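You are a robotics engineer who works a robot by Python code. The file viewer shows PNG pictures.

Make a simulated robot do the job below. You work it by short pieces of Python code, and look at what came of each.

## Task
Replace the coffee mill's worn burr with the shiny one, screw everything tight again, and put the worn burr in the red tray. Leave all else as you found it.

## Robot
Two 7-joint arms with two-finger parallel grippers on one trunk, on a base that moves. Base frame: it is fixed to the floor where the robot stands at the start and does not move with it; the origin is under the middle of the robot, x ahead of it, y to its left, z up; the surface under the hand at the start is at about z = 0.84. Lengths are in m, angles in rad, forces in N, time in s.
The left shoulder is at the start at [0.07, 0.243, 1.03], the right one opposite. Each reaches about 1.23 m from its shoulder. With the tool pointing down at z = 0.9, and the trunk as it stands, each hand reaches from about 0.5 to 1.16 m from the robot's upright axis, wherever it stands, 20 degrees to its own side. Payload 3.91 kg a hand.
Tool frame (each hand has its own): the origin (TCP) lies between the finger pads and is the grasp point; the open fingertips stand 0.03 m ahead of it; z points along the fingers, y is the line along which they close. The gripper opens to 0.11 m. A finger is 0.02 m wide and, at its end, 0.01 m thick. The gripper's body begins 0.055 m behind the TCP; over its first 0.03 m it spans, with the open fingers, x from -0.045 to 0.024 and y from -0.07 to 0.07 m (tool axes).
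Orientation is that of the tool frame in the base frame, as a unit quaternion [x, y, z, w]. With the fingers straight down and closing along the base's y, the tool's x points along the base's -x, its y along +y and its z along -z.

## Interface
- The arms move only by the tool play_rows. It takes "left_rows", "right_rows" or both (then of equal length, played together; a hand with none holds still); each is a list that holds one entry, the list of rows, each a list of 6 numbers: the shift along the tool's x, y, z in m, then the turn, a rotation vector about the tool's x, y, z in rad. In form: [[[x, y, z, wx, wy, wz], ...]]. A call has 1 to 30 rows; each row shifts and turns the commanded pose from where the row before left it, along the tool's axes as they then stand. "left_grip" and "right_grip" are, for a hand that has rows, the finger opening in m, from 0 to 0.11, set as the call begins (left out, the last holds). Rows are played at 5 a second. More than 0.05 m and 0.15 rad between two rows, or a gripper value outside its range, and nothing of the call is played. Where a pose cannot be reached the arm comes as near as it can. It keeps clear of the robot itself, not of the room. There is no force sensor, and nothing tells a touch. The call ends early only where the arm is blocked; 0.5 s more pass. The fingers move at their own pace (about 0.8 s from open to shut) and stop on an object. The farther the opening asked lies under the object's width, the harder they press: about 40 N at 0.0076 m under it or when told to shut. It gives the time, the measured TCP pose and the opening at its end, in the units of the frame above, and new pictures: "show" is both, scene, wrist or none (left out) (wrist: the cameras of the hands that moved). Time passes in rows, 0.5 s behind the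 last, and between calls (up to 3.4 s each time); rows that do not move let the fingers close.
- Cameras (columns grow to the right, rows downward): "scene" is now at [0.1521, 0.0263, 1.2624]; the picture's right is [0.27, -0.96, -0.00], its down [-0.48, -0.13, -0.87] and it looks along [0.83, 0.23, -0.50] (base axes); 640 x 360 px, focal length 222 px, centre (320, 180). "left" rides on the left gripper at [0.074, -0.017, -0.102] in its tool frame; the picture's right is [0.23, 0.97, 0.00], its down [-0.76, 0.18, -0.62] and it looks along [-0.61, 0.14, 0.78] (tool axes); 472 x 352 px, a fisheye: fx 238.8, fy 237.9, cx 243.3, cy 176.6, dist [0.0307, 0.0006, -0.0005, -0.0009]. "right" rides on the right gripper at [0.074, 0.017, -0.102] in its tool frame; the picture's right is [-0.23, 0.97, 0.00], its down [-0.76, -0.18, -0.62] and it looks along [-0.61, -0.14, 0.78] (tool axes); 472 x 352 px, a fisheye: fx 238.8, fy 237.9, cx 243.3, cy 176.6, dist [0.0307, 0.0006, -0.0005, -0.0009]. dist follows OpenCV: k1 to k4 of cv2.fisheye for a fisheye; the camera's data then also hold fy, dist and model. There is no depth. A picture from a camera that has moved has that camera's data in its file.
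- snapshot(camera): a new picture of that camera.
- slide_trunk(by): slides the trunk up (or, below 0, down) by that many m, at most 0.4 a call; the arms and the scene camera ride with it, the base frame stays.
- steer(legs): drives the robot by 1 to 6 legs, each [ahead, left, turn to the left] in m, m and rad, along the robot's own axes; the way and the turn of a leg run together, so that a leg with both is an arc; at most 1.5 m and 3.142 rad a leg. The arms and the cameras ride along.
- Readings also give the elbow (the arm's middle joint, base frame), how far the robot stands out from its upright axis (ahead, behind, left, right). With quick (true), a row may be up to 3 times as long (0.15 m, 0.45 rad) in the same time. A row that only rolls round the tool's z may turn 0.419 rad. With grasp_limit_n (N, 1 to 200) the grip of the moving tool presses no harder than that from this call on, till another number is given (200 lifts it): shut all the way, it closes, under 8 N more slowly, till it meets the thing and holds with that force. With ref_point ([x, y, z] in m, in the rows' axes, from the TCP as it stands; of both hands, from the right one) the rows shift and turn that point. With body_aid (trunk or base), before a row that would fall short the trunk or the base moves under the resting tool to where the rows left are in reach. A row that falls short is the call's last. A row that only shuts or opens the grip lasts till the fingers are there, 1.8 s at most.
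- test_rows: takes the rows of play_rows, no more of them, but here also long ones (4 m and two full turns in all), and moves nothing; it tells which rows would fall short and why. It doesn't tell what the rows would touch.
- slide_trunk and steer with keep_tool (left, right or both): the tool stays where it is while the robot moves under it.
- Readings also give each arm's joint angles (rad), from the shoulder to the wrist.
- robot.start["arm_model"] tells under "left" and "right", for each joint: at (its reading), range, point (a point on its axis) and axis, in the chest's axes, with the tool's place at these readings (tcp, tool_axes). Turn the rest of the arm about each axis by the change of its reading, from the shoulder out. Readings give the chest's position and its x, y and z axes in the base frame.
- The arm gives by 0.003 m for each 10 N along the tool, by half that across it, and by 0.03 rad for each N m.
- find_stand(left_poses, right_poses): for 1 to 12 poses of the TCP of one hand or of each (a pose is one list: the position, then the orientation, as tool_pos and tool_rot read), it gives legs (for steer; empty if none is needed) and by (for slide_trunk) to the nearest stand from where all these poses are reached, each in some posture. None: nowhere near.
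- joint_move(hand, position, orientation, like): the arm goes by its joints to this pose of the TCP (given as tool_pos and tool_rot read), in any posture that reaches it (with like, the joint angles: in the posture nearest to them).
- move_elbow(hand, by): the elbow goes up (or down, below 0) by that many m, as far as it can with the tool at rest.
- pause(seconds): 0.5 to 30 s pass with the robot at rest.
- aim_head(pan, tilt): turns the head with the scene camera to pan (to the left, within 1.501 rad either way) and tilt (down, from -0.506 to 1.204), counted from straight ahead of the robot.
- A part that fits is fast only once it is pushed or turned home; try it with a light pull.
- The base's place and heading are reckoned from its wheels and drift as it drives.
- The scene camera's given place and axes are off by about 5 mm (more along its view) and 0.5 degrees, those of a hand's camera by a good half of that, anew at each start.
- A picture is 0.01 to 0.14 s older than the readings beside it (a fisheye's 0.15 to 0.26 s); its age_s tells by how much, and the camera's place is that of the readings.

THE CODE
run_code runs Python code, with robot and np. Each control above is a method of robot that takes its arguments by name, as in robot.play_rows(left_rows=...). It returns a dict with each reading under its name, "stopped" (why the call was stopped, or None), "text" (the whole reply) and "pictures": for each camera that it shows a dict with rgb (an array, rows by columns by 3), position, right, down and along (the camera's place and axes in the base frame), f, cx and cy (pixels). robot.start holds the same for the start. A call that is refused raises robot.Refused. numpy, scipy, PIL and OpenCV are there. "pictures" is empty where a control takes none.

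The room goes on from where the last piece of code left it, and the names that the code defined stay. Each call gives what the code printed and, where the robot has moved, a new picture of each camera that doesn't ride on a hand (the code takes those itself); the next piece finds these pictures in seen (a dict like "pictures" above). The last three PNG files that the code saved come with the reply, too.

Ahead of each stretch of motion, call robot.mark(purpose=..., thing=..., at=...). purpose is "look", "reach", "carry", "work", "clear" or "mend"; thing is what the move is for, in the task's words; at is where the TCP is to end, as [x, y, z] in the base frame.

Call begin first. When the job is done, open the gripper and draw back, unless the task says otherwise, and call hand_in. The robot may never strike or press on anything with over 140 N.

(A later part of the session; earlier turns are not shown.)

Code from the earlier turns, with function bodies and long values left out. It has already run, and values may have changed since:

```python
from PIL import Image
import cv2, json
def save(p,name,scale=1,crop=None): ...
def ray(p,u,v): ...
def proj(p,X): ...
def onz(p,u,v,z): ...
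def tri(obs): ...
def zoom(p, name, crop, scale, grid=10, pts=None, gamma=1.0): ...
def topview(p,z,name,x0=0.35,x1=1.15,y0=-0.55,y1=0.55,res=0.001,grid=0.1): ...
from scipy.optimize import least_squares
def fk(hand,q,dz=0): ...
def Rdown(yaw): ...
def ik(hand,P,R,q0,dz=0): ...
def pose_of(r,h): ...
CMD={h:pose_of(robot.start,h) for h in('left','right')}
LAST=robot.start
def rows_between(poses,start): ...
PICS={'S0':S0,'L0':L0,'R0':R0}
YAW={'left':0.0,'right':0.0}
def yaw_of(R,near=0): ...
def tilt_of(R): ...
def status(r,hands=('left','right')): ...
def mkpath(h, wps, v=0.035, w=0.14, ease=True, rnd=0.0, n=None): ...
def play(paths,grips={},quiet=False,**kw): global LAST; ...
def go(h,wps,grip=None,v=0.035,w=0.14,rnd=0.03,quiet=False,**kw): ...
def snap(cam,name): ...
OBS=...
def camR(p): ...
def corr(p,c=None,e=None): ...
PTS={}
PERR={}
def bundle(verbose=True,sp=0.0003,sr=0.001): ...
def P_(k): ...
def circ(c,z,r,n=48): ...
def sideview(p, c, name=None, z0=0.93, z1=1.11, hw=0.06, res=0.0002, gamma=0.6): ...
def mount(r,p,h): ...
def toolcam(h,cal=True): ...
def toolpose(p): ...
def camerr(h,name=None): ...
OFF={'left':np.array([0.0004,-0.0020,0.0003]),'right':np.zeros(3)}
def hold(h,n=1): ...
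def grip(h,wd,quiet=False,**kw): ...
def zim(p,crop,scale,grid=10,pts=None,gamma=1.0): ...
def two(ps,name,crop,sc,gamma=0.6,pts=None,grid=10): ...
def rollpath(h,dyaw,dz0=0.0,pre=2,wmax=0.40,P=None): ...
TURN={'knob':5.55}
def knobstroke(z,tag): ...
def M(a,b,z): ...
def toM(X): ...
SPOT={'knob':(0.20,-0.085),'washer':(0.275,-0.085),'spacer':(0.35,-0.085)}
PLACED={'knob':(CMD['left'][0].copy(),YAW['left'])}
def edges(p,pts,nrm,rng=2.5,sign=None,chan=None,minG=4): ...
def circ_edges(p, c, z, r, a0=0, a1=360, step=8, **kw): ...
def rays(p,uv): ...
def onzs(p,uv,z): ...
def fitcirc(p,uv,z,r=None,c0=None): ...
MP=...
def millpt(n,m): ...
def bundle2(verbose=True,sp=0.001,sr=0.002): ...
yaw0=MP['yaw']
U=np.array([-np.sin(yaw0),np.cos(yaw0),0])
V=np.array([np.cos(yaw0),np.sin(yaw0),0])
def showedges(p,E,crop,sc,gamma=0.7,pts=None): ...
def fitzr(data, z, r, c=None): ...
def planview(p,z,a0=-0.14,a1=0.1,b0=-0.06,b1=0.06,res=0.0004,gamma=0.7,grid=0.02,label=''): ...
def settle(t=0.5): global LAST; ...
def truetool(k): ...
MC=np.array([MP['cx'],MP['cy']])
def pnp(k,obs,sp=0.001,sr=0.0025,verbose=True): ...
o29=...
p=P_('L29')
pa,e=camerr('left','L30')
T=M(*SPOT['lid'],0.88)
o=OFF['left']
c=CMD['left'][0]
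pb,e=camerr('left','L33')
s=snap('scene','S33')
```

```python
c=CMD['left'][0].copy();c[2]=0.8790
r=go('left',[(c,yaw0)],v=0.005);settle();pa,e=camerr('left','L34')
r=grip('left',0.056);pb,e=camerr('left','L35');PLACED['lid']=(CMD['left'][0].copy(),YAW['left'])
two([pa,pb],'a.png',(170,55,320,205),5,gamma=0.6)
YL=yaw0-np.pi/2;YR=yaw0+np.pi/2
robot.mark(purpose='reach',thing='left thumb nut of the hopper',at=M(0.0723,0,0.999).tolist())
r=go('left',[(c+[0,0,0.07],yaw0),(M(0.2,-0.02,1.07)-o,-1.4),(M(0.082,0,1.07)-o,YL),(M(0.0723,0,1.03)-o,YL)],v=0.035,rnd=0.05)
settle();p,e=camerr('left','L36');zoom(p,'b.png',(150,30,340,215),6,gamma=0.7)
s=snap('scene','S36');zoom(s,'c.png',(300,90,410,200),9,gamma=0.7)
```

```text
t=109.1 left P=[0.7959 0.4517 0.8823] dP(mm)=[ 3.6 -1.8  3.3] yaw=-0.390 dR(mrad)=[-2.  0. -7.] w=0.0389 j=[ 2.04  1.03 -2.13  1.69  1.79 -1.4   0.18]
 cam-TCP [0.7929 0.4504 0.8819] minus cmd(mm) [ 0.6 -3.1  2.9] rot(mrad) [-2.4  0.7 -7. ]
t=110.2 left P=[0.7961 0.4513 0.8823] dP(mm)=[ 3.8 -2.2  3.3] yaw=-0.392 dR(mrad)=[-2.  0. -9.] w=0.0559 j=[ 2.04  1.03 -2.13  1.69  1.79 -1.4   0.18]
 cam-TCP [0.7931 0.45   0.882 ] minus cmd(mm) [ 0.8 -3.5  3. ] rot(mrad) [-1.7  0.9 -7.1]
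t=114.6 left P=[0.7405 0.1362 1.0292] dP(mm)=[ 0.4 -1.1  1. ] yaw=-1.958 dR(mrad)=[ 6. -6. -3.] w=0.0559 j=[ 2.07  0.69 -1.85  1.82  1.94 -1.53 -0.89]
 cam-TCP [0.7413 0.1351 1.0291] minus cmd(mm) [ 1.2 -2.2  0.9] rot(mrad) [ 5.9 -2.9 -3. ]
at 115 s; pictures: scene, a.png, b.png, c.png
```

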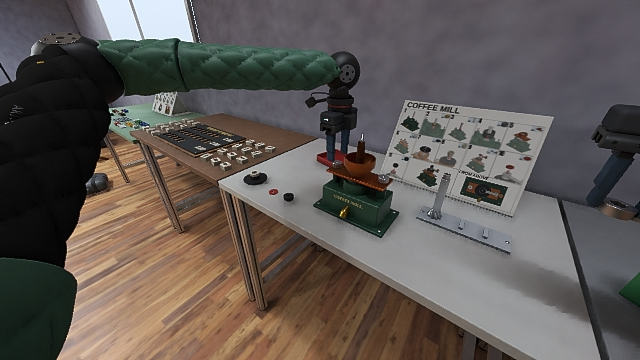

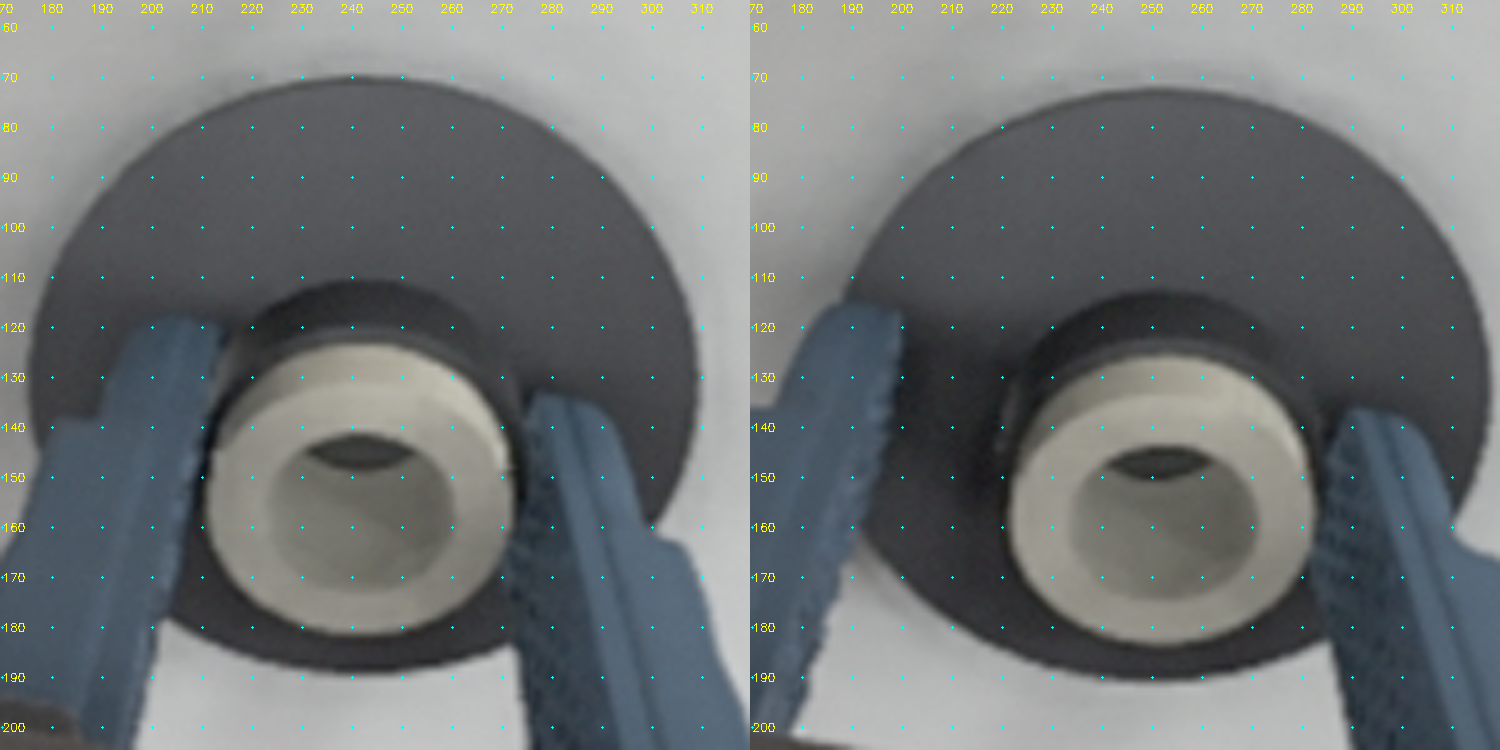

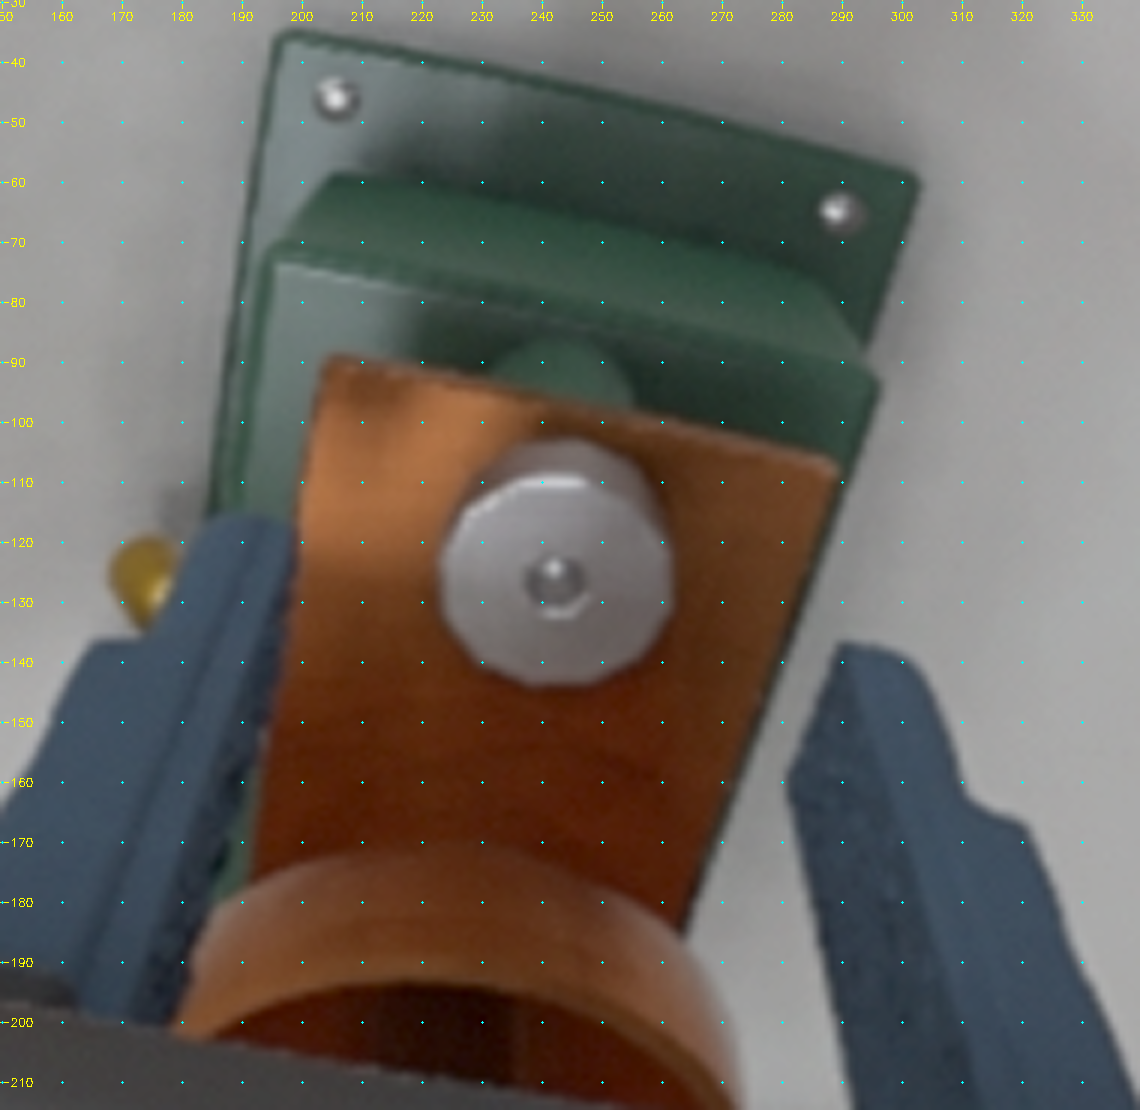

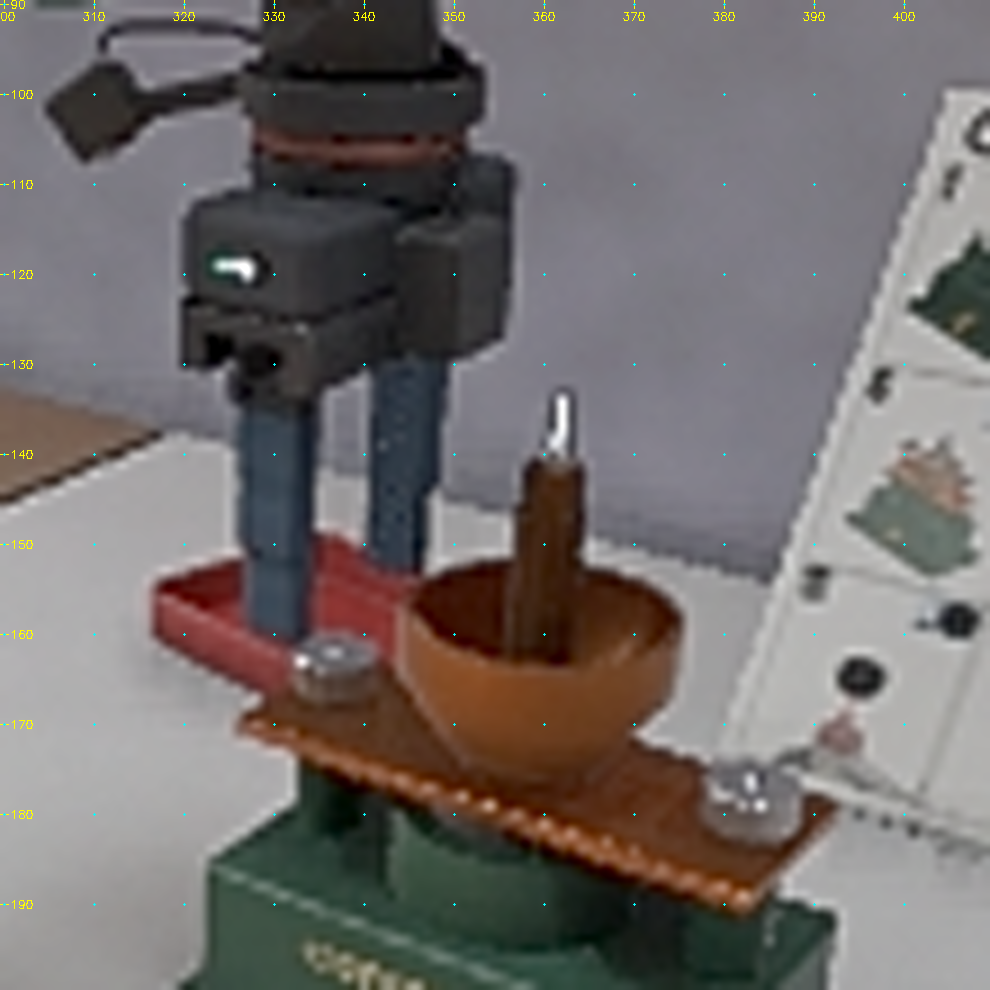

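```python
o36={'nutL':(242.3,127),'pFL':(203.8,89.8),'pBL':(289.3,107.5),'sFL':(205.7,46),'sBL':(289.8,65)}
pnp('L36',o36);p=P_('L36')
NL=M(MP['A'],0,0)[:2];NR=M(-MP['A'],0,0)[:2]
E=circ_edges(p,NL,0.9784,0.0148,60,300,step=6,rng=3)
print('nut',[(toM(np.r_[c,0]),r_,sd) for c,r_,sd in [fitcirc(p,E,0.9784)]])
print('nut bottom',[toM(onz(p,244,102.7,z)) for z in(0.961,0.964,0.967)])
tc=toolcam('left')
def onx(p,u,v,x):
    o_,d=ray(p,u,v);return o_+d*(x-o_[0])/d[0]
for x in(0.007,0.01):print('finger',x,[onx(tc,*uv,x) for uv in((185,116.3),(175,136),(165,136.8),(148,172),(301,139.5),(311,163),(320.5,167),(339,210))])
print('rim',[(z,np.linalg.norm(onz(p,222,190,z)[:2]-MC),np.linalg.norm(onz(p,270,212,z)[:2]-MC),np.linalg.norm(onz(p,180,201,z)[:2]-MC)) for z in(1.008,1.010,1.012,1.014)])
pnp('S36',{'nutL':(336.7,162.2),'nutR':(383.2,176.4),'spin':(362,133.3),'pFL':(325.8,169.7),'pFR':(383.2,189.3),'pBR':(392.7,179)})
sideview(P_('S36'),MC,'a.png',0.93,1.09,0.1,0.00017);
```

```text
L36 res [0.  0.6 0.5 0.3 0.2] err [-0.4 -1.   0.4  0.  -0.4  1.9]
  tool [0.741  0.1357 1.0281] mill [  73.1    0.4 1028.1] minus cmd [ 0.9 -1.6 -0.1] zaxis(a,b) [6.8 1.3] yaw -1.9594
nut [(array([0.0722, 0.0001, 0.    ]), np.float64(0.013826934759999856), np.float64(0.1411838548445826))]
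nut bottom [array([ 0.0843, -0.0014,  0.961 ]), array([ 0.0854, -0.0017,  0.964 ]), array([ 0.0865, -0.0019,  0.967 ])]
finger 0.007 [array([ 0.007 , -0.0389,  0.0323]), array([ 0.007 , -0.039 ,  0.0065]), array([ 0.007 , -0.0438,  0.0039]), array([ 0.007 , -0.0431, -0.0266]), array([0.007, 0.038, 0.034]), array([0.007 , 0.0385, 0.0068]), array([0.007 , 0.0442, 0.0047]), array([ 0.007 ,  0.0449, -0.0296])]
finger 0.01 [array([ 0.01  , -0.0379,  0.0261]), array([ 0.01  , -0.038 ,  0.0015]), array([ 0.01  , -0.0426, -0.001 ]), array([ 0.01  , -0.0419, -0.0301]), array([0.01  , 0.0355, 0.0278]), array([0.01  , 0.036 , 0.0018]), array([ 0.01  ,  0.0414, -0.0002]), array([ 0.01  ,  0.0421, -0.0329])]
rim [(1.008, np.float64(0.03699720906431364), np.float64(0.039950198588534616), np.float64(0.03928474491117016)), (1.01, np.float64(0.038758938909341026), np.float64(0.04047317282596402), np.float64(0.040042792011424355)), (1.012, np.float64(0.04052103726914718), np.float64(0.04110049606782849), np.float64(0.04089141983280372)), (1.014, np.float64(0.042283458071890066), np.float64(0.04182747353746183), np.float64(0.04182511511464109))]
S36 res [0.5 0.1 0.5 0.2 0.3 0.3] err [-0.1  0.   0.1  0.2 -0.2  0.5]
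at 115 s; pictures: a.png
```

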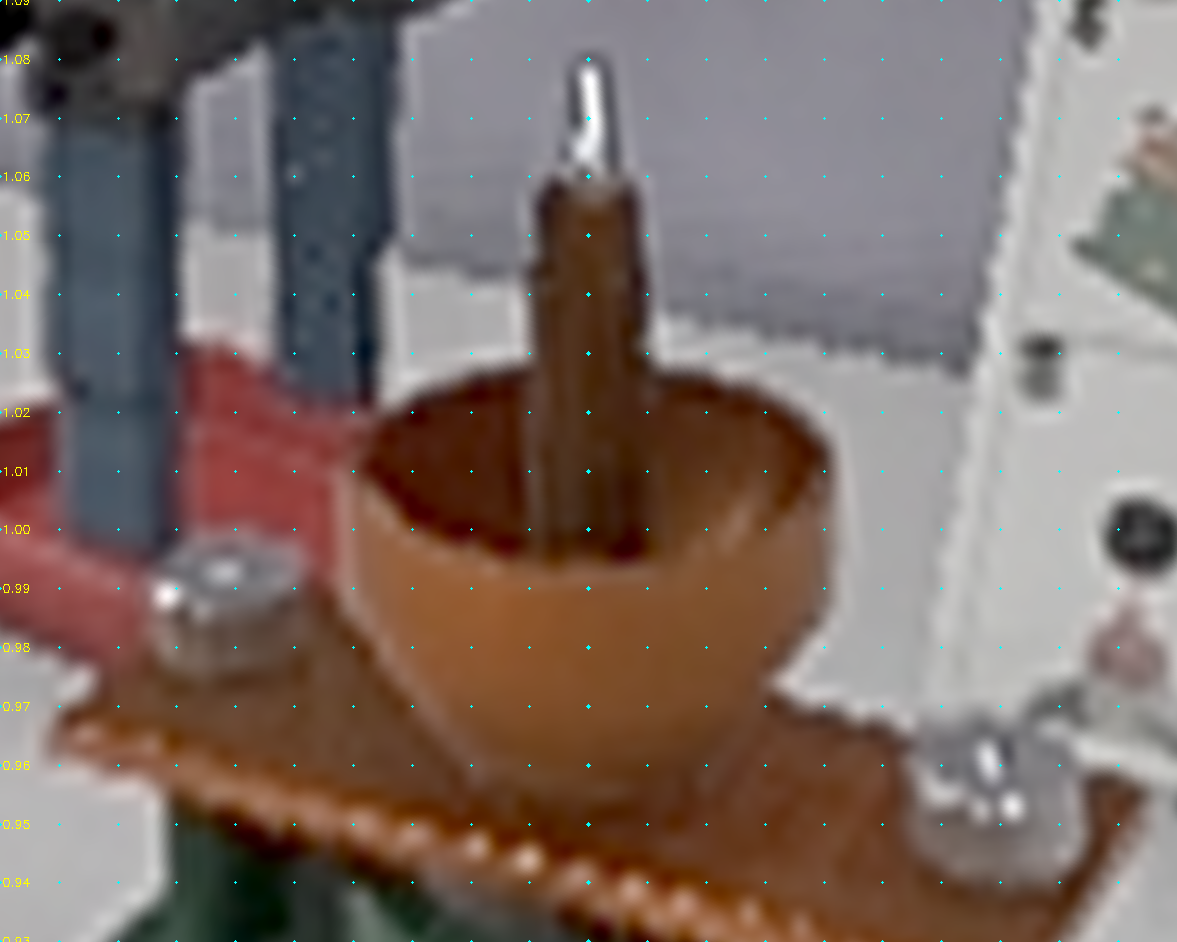

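```python
c=CMD['left'][0]-0.0008*U+0.0003*V;c[2]=0.9980
H=np.pi/4
r=go('left',[(c,YL-H+0.06)],v=0.01,w=0.12,grip=0.038,grasp_limit_n=200);settle()
pa,e=camerr('left','L37');s1=snap('scene','S37')
robot.mark(purpose='work',thing='left thumb nut: unscrew it',at=M(0.0723,0,1.002).tolist())
NL0=c.copy()
r=play({'left':rollpath('left',2*H-0.12,wmax=0.25)},{'left':0.0});settle();TURN['nutL']=2*H-0.12
pb,e=camerr('left','L38');s2=snap('scene','S38')
two([pa,pb],'a.png',(170,85,320,215),5,gamma=0.6);two([s1,s2],'b.png',(310,105,385,180),10,gamma=0.7)
```

```text
t=117.2 left P=[0.7413 0.1351 0.9991] dP(mm)=[ 1.2 -1.4  1.1] yaw=-2.682 dR(mrad)=[-2. -0. -2.] w=0.0381 j=[ 1.99  0.7  -1.8   1.84  1.88 -1.53 -1.59]
 cam-TCP [0.7418 0.1361 0.9987] minus cmd(mm) [ 1.8 -0.3  0.7] rot(mrad) [-1.7 -0.   0.2]
t=120.2 left P=[0.7424 0.1358 0.9992] dP(mm)=[ 2.3 -0.7  1.2] yaw=-1.235 dR(mrad)=[-0.  3. -6.] w=0.0262 j=[ 2.09  0.68 -1.93  1.84  1.95 -1.45 -0.17]
 cam-TCP [0.7404 0.1364 0.9979] minus cmd(mm) [ 0.3 -0.1 -0.1] rot(mrad) [-0.6  4.3 -4.5]
at 121 s; pictures: scene, a.png, b.png
```

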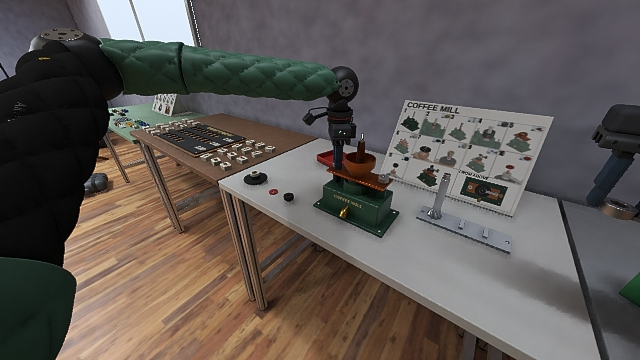

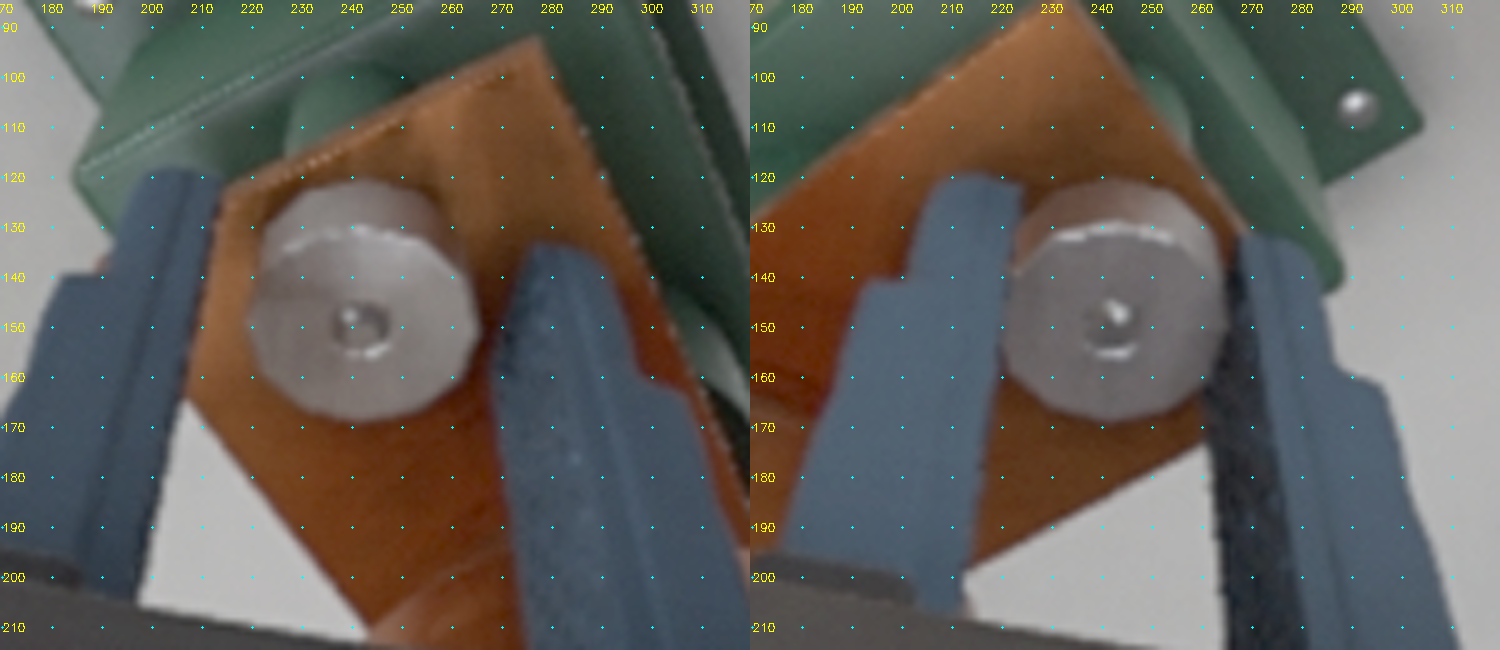

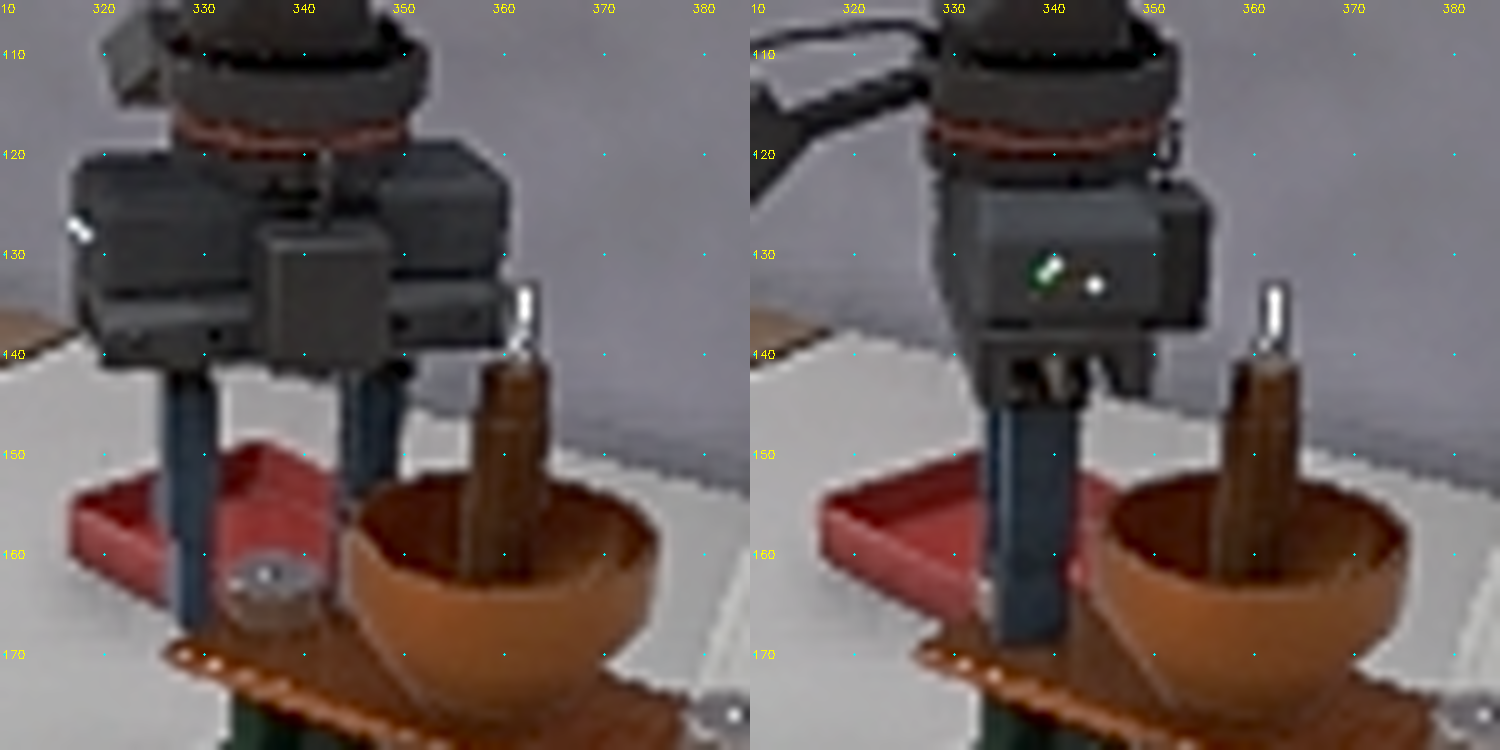

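```python
def unscrew(name,P0,yc,n,pitch=0.001,pull=0.0,wopen=0.036,stop_on_free=True):
    ks=[]
    for i in range(n):
        z=pitch*TURN[name]/(2*np.pi)
        ra=play({'left':rollpath('left',yc-H-YAW['left'],wmax=0.36,P=P0+[0,0,z])},{'left':wopen},quiet=True)
        if ra['stopped']:break
        rb=play({'left':rollpath('left',2*H,wmax=0.36,dz0=pull)},{'left':0.0},quiet=True);TURN[name]+=2*H
        if rb['stopped']:break
        da=(pose_of(ra,'left')[0]-P0-[0,0,z])*1e3;db=(pose_of(rb,'left')[0]-CMD['left'][0])*1e3
        k='%s_%d'%(name,round(TURN[name]/(2*H)));snap('left',k);ks.append(k)
        print(k,'turns %.2f'%(TURN[name]/2/np.pi),'open',np.round(da,1),'shut',np.round(db,1),'diffz %.1f'%(db[2]-da[2]),'yawerr %.3f'%(yaw_of(pose_of(rb,'left')[1],YAW['left'])-YAW['left']),'w',rb['left_width'],'t',rb['clock'])
        if pull>0 and stop_on_free and db[2]-da[2]>-0.4*pull*1e3:print('seems free');break
    return ks
def sheet(ks,name,crop=(205,105,280,180),sc=5,cols=4,gamma=0.6):
    ims=[zim(PICS[k],crop,sc,gamma=gamma) for k in ks]
    for im,k in zip(ims,ks):cv2.putText(im,k,(30,im.shape[0]-6),0,0.5,(0,255,0),1)
    while len(ims)%cols:ims.append(np.zeros_like(ims[0]))
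    Image.fromarray(np.vstack([np.hstack(ims[i:i+cols]) for i in range(0,len(ims),cols)])).save(name)
ks=unscrew('nutL',NL0-[0,0,0.0005],YL,7)
sheet(['L38']+ks,'a.png')
```

```text
nutL_2 turns 0.48 open [ 1.2 -1.4  1.6] shut [ 1.1 -1.1  1.7] diffz 0.1 yawerr 0.002 w 0.0264 t 125.9
nutL_3 turns 0.73 open [ 0.3 -1.1  0.2] shut [ 1.3 -2.   1.7] diffz 1.5 yawerr -0.003 w 0.0266 t 131.4
nutL_4 turns 0.98 open [ 0.8 -1.5  0.7] shut [ 1.2 -0.8  1.1] diffz 0.4 yawerr -0.003 w 0.0264 t 136.4
nutL_5 turns 1.23 open [-0.1 -1.3  1. ] shut [ 0.8 -1.7  0. ] diffz -1.0 yawerr -0.003 w 0.0262 t 141.6
nutL_6 turns 1.48 open [ 1.5 -2.4  1.2] shut [ 0.4 -0.8  2. ] diffz 0.8 yawerr 0.003 w 0.0263 t 146.7
nutL_7 turns 1.73 open [ 0.9 -2.6  2.7] shut [ 1.7 -1.3  2.1] diffz -0.6 yawerr -0.003 w 0.0263 t 151.8
nutL_8 turns 1.98 open [ 0.9 -2.7  0.5] shut [ 0.2 -1.5  1.6] diffz 1.1 yawerr -0.000 w 0.0262 t 156.7
at 157 s; pictures: scene, a.png
```

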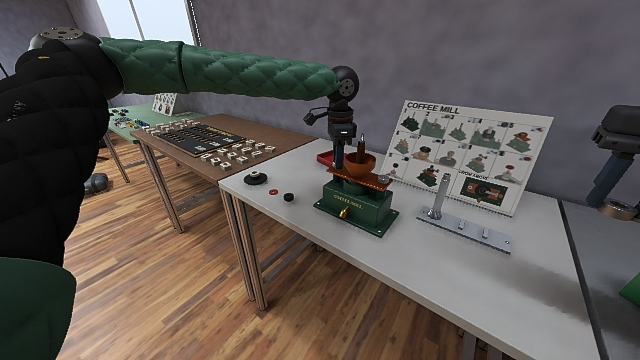

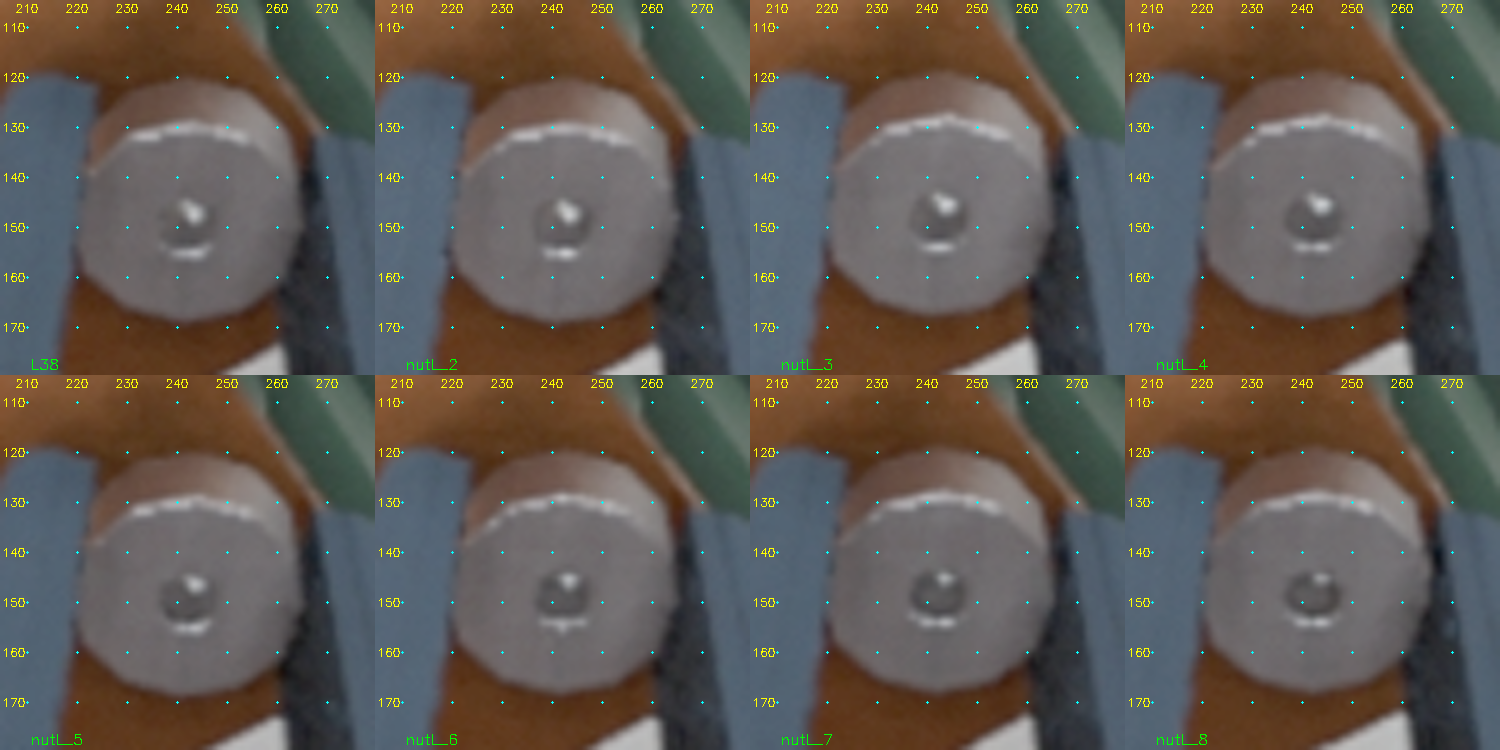

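```python
ks=unscrew('nutL',NL0-[0,0,0.001],YL,7,pull=0.005)
sheet(['nutL_8']+ks,'a.png',crop=(205,80,300,175),sc=4)
```

```text
nutL_9 turns 2.23 open [ 0.1 -2.1  2.4] shut [ 1.  -0.5 -3.2] diffz -5.6 yawerr -0.003 w 0.026 t 161.6
nutL_10 turns 2.48 open [ 0.9 -0.6  1.7] shut [ 1.  -0.5 -3.6] diffz -5.3 yawerr -0.000 w 0.026 t 166.8
nutL_11 turns 2.73 open [ 0.6 -1.7  1.2] shut [ 1.1 -1.7 -3.8] diffz -5.0 yawerr -0.000 w 0.0263 t 171.7
nutL_12 turns 2.98 open [ 0.4 -2.1  0.6] shut [ 0.9 -1.2 -3.9] diffz -4.5 yawerr 0.002 w 0.0262 t 176.7
nutL_13 turns 3.23 open [ 0.7 -1.7  0.8] shut [ 1.1 -1.5 -3.9] diffz -4.7 yawerr -0.003 w 0.026 t 181.6
nutL_14 turns 3.48 open [ 0.6 -2.   1. ] shut [ 1.6 -0.6 -3.3] diffz -4.3 yawerr -0.003 w 0.0261 t 187.0
nutL_15 turns 3.73 open [ 0.9 -1.8  1. ] shut [ 1.  -2.  -4.4] diffz -5.4 yawerr 0.002 w 0.0259 t 192.0
at 192 s; pictures: scene, a.png
```

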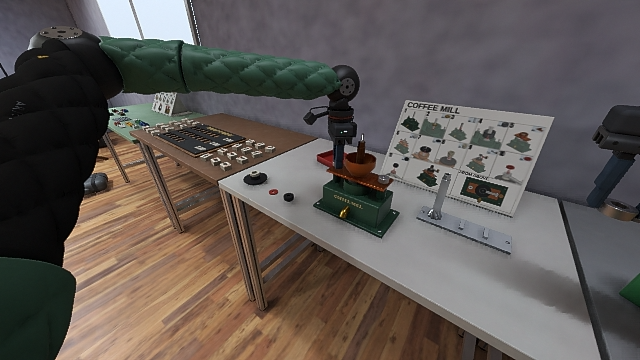

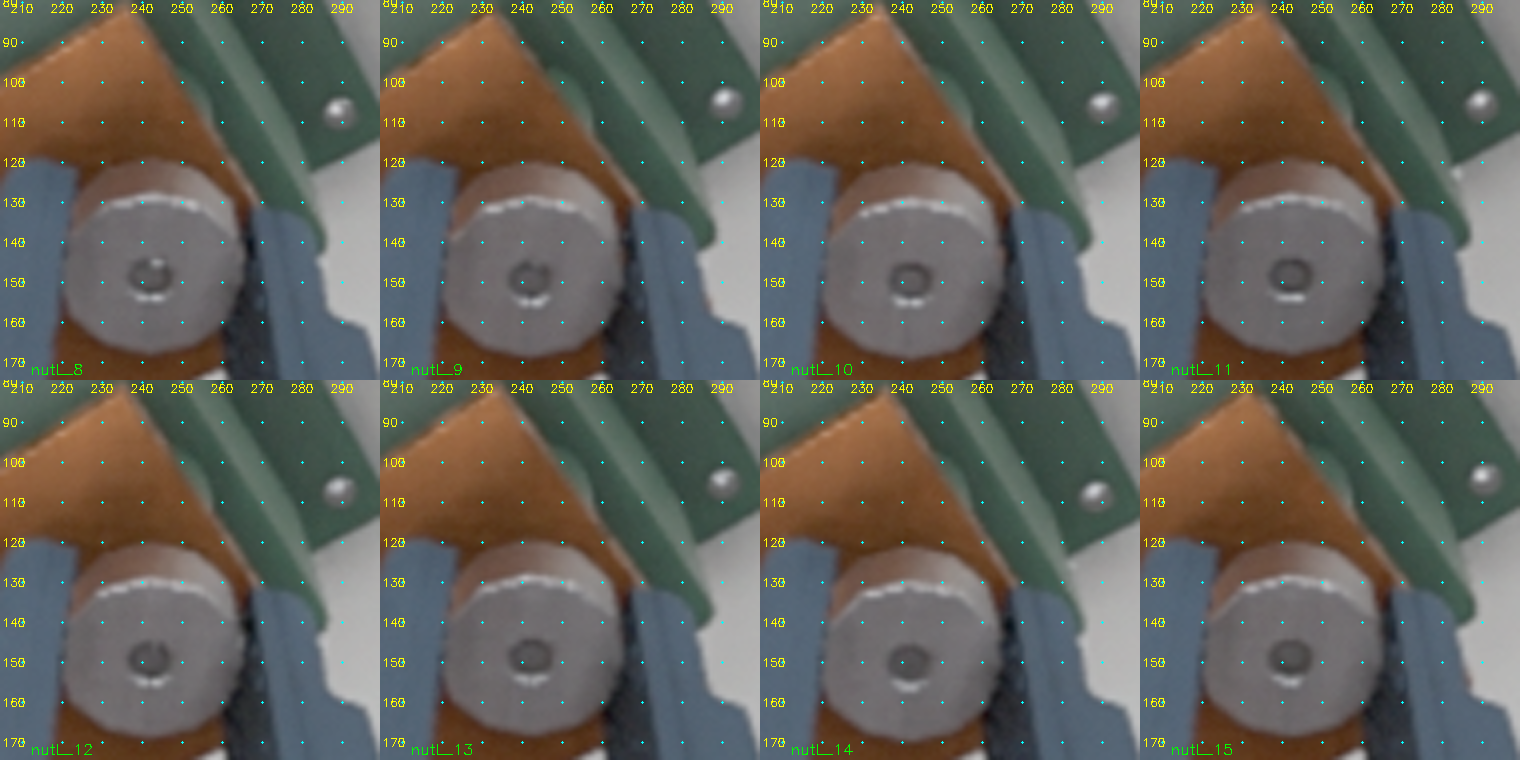

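```python
ks=unscrew('nutL',NL0-[0,0,0.001],YL,7,pull=0.005)
sheet(['nutL_15']+ks,'a.png',crop=(205,70,300,175),sc=4)
```

```text
nutL_16 turns 3.98 open [ 0.5 -2.5  0.5] shut [ 1.  -2.  -5.1] diffz -5.6 yawerr 0.002 w 0.0259 t 197.2
nutL_17 turns 4.23 open [ 0.9 -1.5  0.9] shut [ 1.7 -1.7  1.3] diffz 0.4 yawerr -0.003 w 0.026 t 202.5
seems free
at 203 s; pictures: scene, a.png
```

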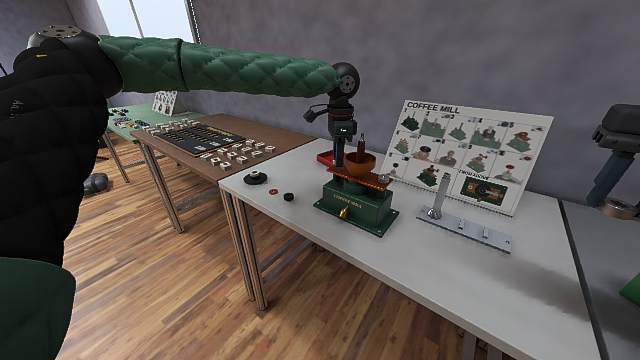

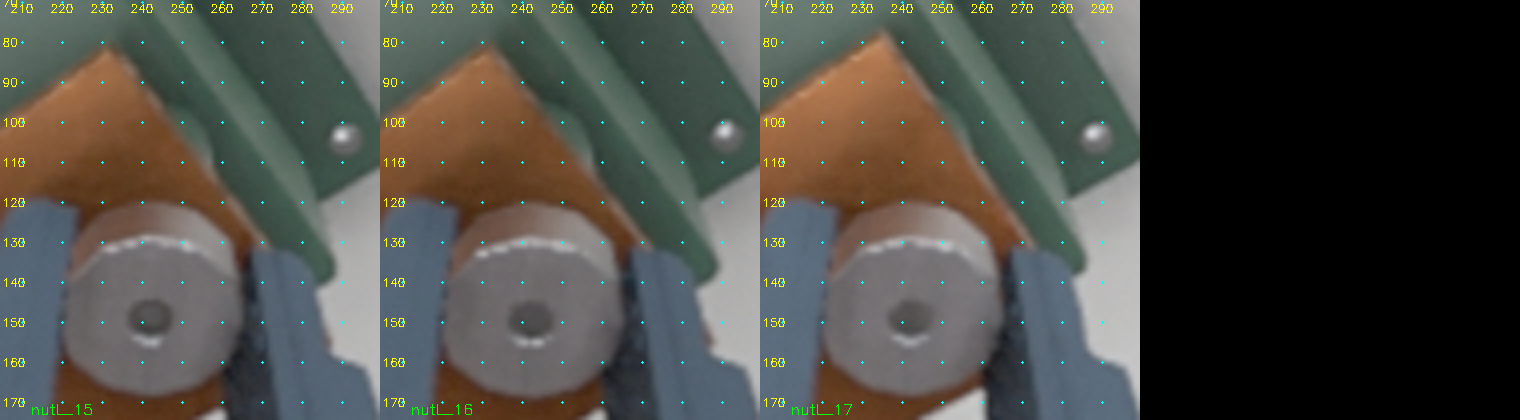

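```python
SPOT['nutL']=(0.18,-0.005);T=M(*SPOT['nutL'],0.877);o=OFF['left'];y=YAW['left']
robot.mark(purpose='carry',thing='left thumb nut: lay it on the table',at=T.tolist())
c=CMD['left'][0]
r=go('left',[(c+[0,0,0.022],y)],v=0.011);settle()
pa,e=camerr('left','L39')
r=go('left',[(M(0.17,-0.005,1.03)-o,y),(T+[0,0,0.012]-o,y)],v=0.03,rnd=0.05,quiet=True)
r=go('left',[(T+[0,0,0.0005]-o,y)],v=0.005);settle()
pb,e=camerr('left','L40')
r=grip('left',0.042);PLACED['nutL']=(CMD['left'][0].copy(),YAW['left'])
pc,e=camerr('left','L41')
two([pa,pb,pc],'a.png',(200,70,290,175),5)
```

```text
t=203.7 left P=[0.7409 0.1344 1.0307] dP(mm)=[ 0.8 -2.1  2.7] yaw=-1.174 dR(mrad)=[-1. -2. -4.] w=0.0260 j=[ 2.12  0.68 -1.92  1.82  1.98 -1.48 -0.12]
 cam-TCP [0.7393 0.1337 1.0292] minus cmd(mm) [-0.8 -2.8  1.3] rot(mrad) [-0.3  0.1 -2.7]
t=207.6 left P=[0.7766 0.2373 0.8763] dP(mm)=[ 0.8 -1.8  0.6] yaw=-1.172 dR(mrad)=[ 1. -3. -3.] w=0.0260 j=[ 1.98  0.8  -2.03  1.82  1.8  -1.35 -0.25]
 cam-TCP [0.7768 0.2373 0.877 ] minus cmd(mm) [ 1.  -1.7  1.3] rot(mrad) [-0.2 -0.3 -3.5]
t=208.7 left P=[0.7766 0.2374 0.8762] dP(mm)=[ 0.8 -1.7  0.5] yaw=-1.174 dR(mrad)=[ 2. -1. -4.] w=0.0420 j=[ 1.98  0.8  -2.03  1.82  1.8  -1.35 -0.25]
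 cam-TCP [0.7776 0.2372 0.8767] minus cmd(mm) [ 1.8 -1.8  1. ] rot(mrad) [ 1.1  1.5 -2.1]
at 209 s; pictures: scene, a.png
```

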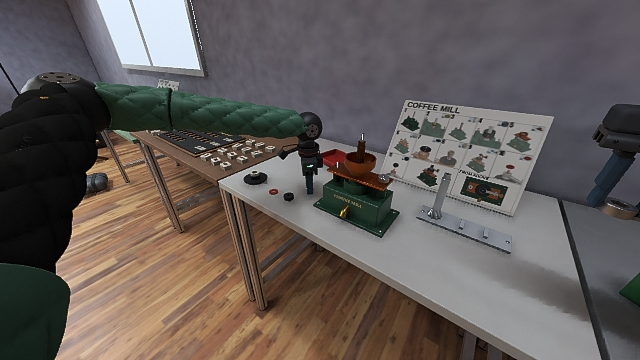

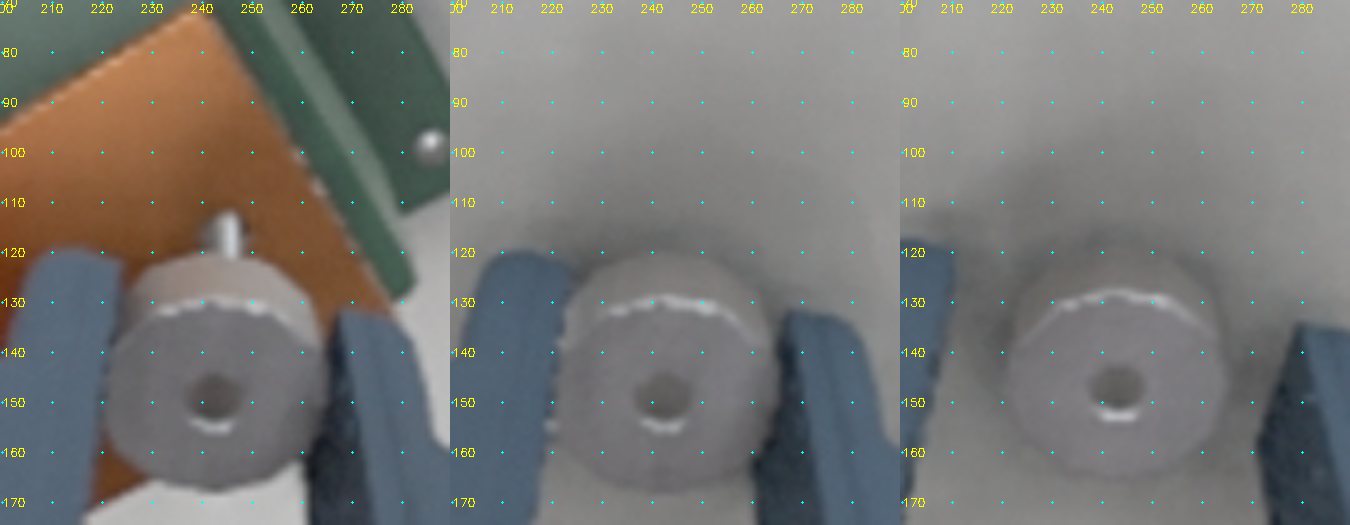

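```python
o=OFF['left'];c=CMD['left'][0];y=YAW['left']
wps=[(c+[0,0,0.12],y),(M(0.10,-0.02,1.135)-o,-0.7),(M(-0.075,-0.01,1.135)-o,YR-H+0.1),(M(-0.0723,0,1.03)-o,YR-H+0.15)]
tp_=[(np.array(w[0]),Rdown(w[1])) for w in wps]+[(M(-0.0723,0,0.998),Rdown(YR-H)),(M(-0.0723,0,0.998),Rdown(YR+H))]
t=robot.test_rows(left_rows=[rows_between(tp_,CMD['left'])]);print(t['text'])
if 'every row' in t['text']:
    robot.mark(purpose='reach',thing='right thumb nut of the hopper',at=M(-0.0723,0,0.999).tolist())
    r=go('left',wps,v=0.04,rnd=0.06,grip=0.04)
    settle();p,e=camerr('left','L42');zoom(p,'b.png',(150,10,340,215),5,gamma=0.7)
```

```text
every row is in reach
t=213.0 left P=[0.6857 0.0009 1.0286] dP(mm)=[-0.2 -2.4  0.4] yaw=0.549 dR(mrad)=[ 5. -3. -2.] w=0.0406 j=[ 2.34  0.41 -2.13  1.87  2.2  -1.23  1.7 ]
 cam-TCP [0.6835 0.     1.0294] minus cmd(mm) [-2.4 -3.2  1.2] rot(mrad) [ 3.6 -4.1 -2.6]
at 213 s; pictures: scene, b.png
```

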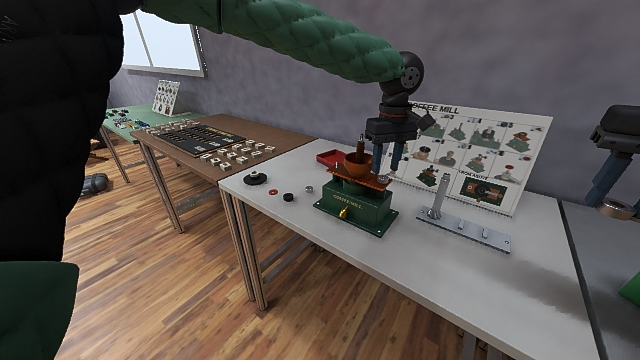

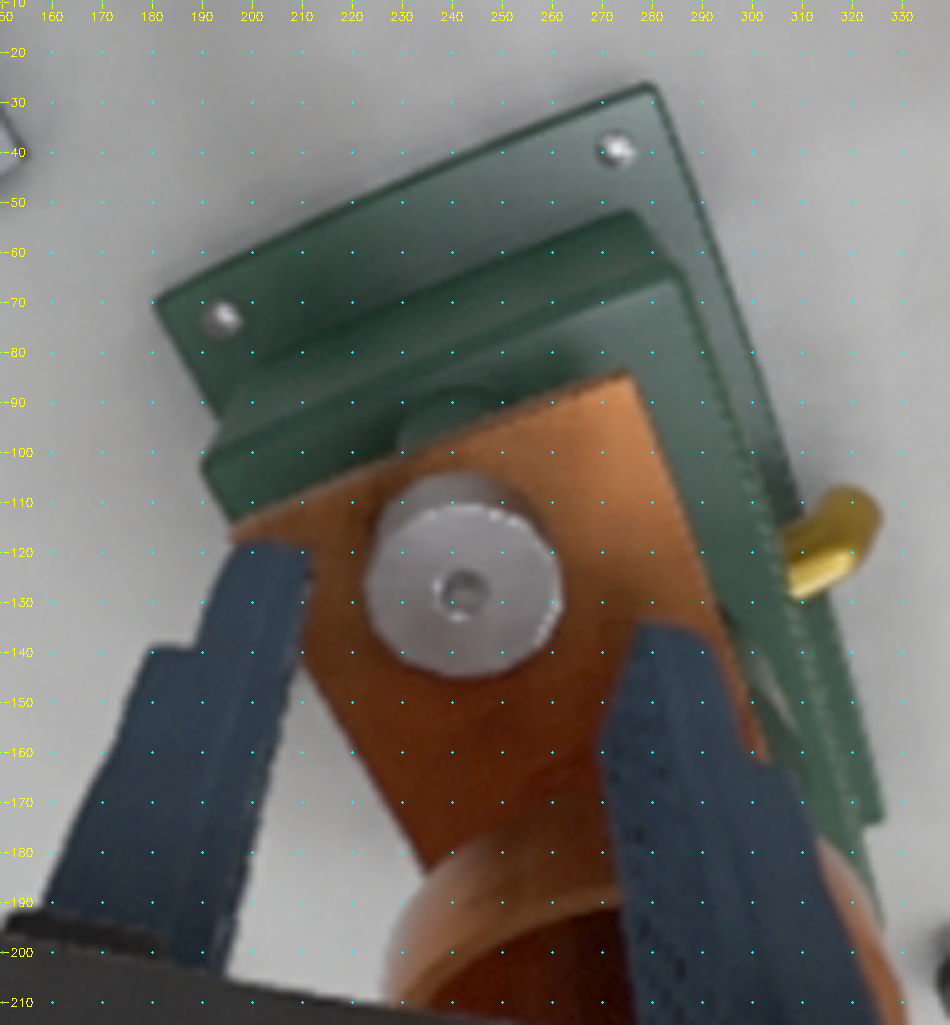

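```python
pnp('L42',{'nutR':(242.2,128.4),'pFR':(275.3,84.6),'pBR':(195.3,116),'sFR':(272.7,39.4),'sBR':(194,73.3)})
FC={'left':np.array([0.0001,-0.0007,0.03]),'right':np.array([0.001,-0.0013,0.031])}
def fingercentre(k):
    P,R=truetool(k);return P+R@FC[PICS[k]['cam']]
d=np.r_[NR,0]-fingercentre('L42');print('correction',d[:2]*1e3)
c=CMD['left'][0]+np.r_[d[:2],0];c[2]=0.9978
r=go('left',[(c,YR-H+0.03)],v=0.01,w=0.1,grip=0.037)
NR0=c.copy()
robot.mark(purpose='work',thing='right thumb nut: unscrew it',at=M(-0.0723,0,1.002).tolist())
pa=snap('left','L43')
r=play({'left':rollpath('left',2*H-0.03,wmax=0.25)},{'left':0.0});settle();TURN['nutR']=2*H-0.03
pb,e=camerr('left','L44');s2=snap('scene','S44')
two([pa,pb],'a.png',(170,85,320,215),5,gamma=0.6);zoom(s2,'b.png',(335,90,440,200),8,gamma=0.7)
print([x for x in r['text'].split('\n') if 'allow' in x])
```

```text
L42 res [0.1 0.5 0.5 0.4 0.3] err [-0.3 -0.6  0.8 -0.2  0.2 -0.4]
  tool [ 0.6837 -0.0001  1.0285] mill [ -74.3   -1.8 1028.5] minus cmd [-2.2 -3.4  0.3] zaxis(a,b) [5.  2.6] yaw 0.5493
correction [1.9661 1.722 ]
t=214.7 left P=[0.6891 0.0039 0.9981] dP(mm)=[ 1.2 -1.1  0.3] yaw=0.431 dR(mrad)=[ 2.  2. -0.] w=0.0368 j=[ 2.3   0.41 -2.13  1.88  2.16 -1.21  1.6 ]
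t=217.3 left P=[0.6859 0.0041 1.0004] dP(mm)=[-2.  -0.9  2.6] yaw=1.969 dR(mrad)=[ 1.  4. -3.] w=0.0262 j=[ 2.46  0.29 -2.35  1.88  2.36 -1.05  2.99]
 cam-TCP [0.6851 0.0015 0.999 ] minus cmd(mm) [-2.8 -3.5  1.2] rot(mrad) [ 1.8  3.5 -0.6]
["left joints allow a turn about the tool's z of: [6.283, -0.175]"]
at 218 s; pictures: scene, a.png, b.png
```

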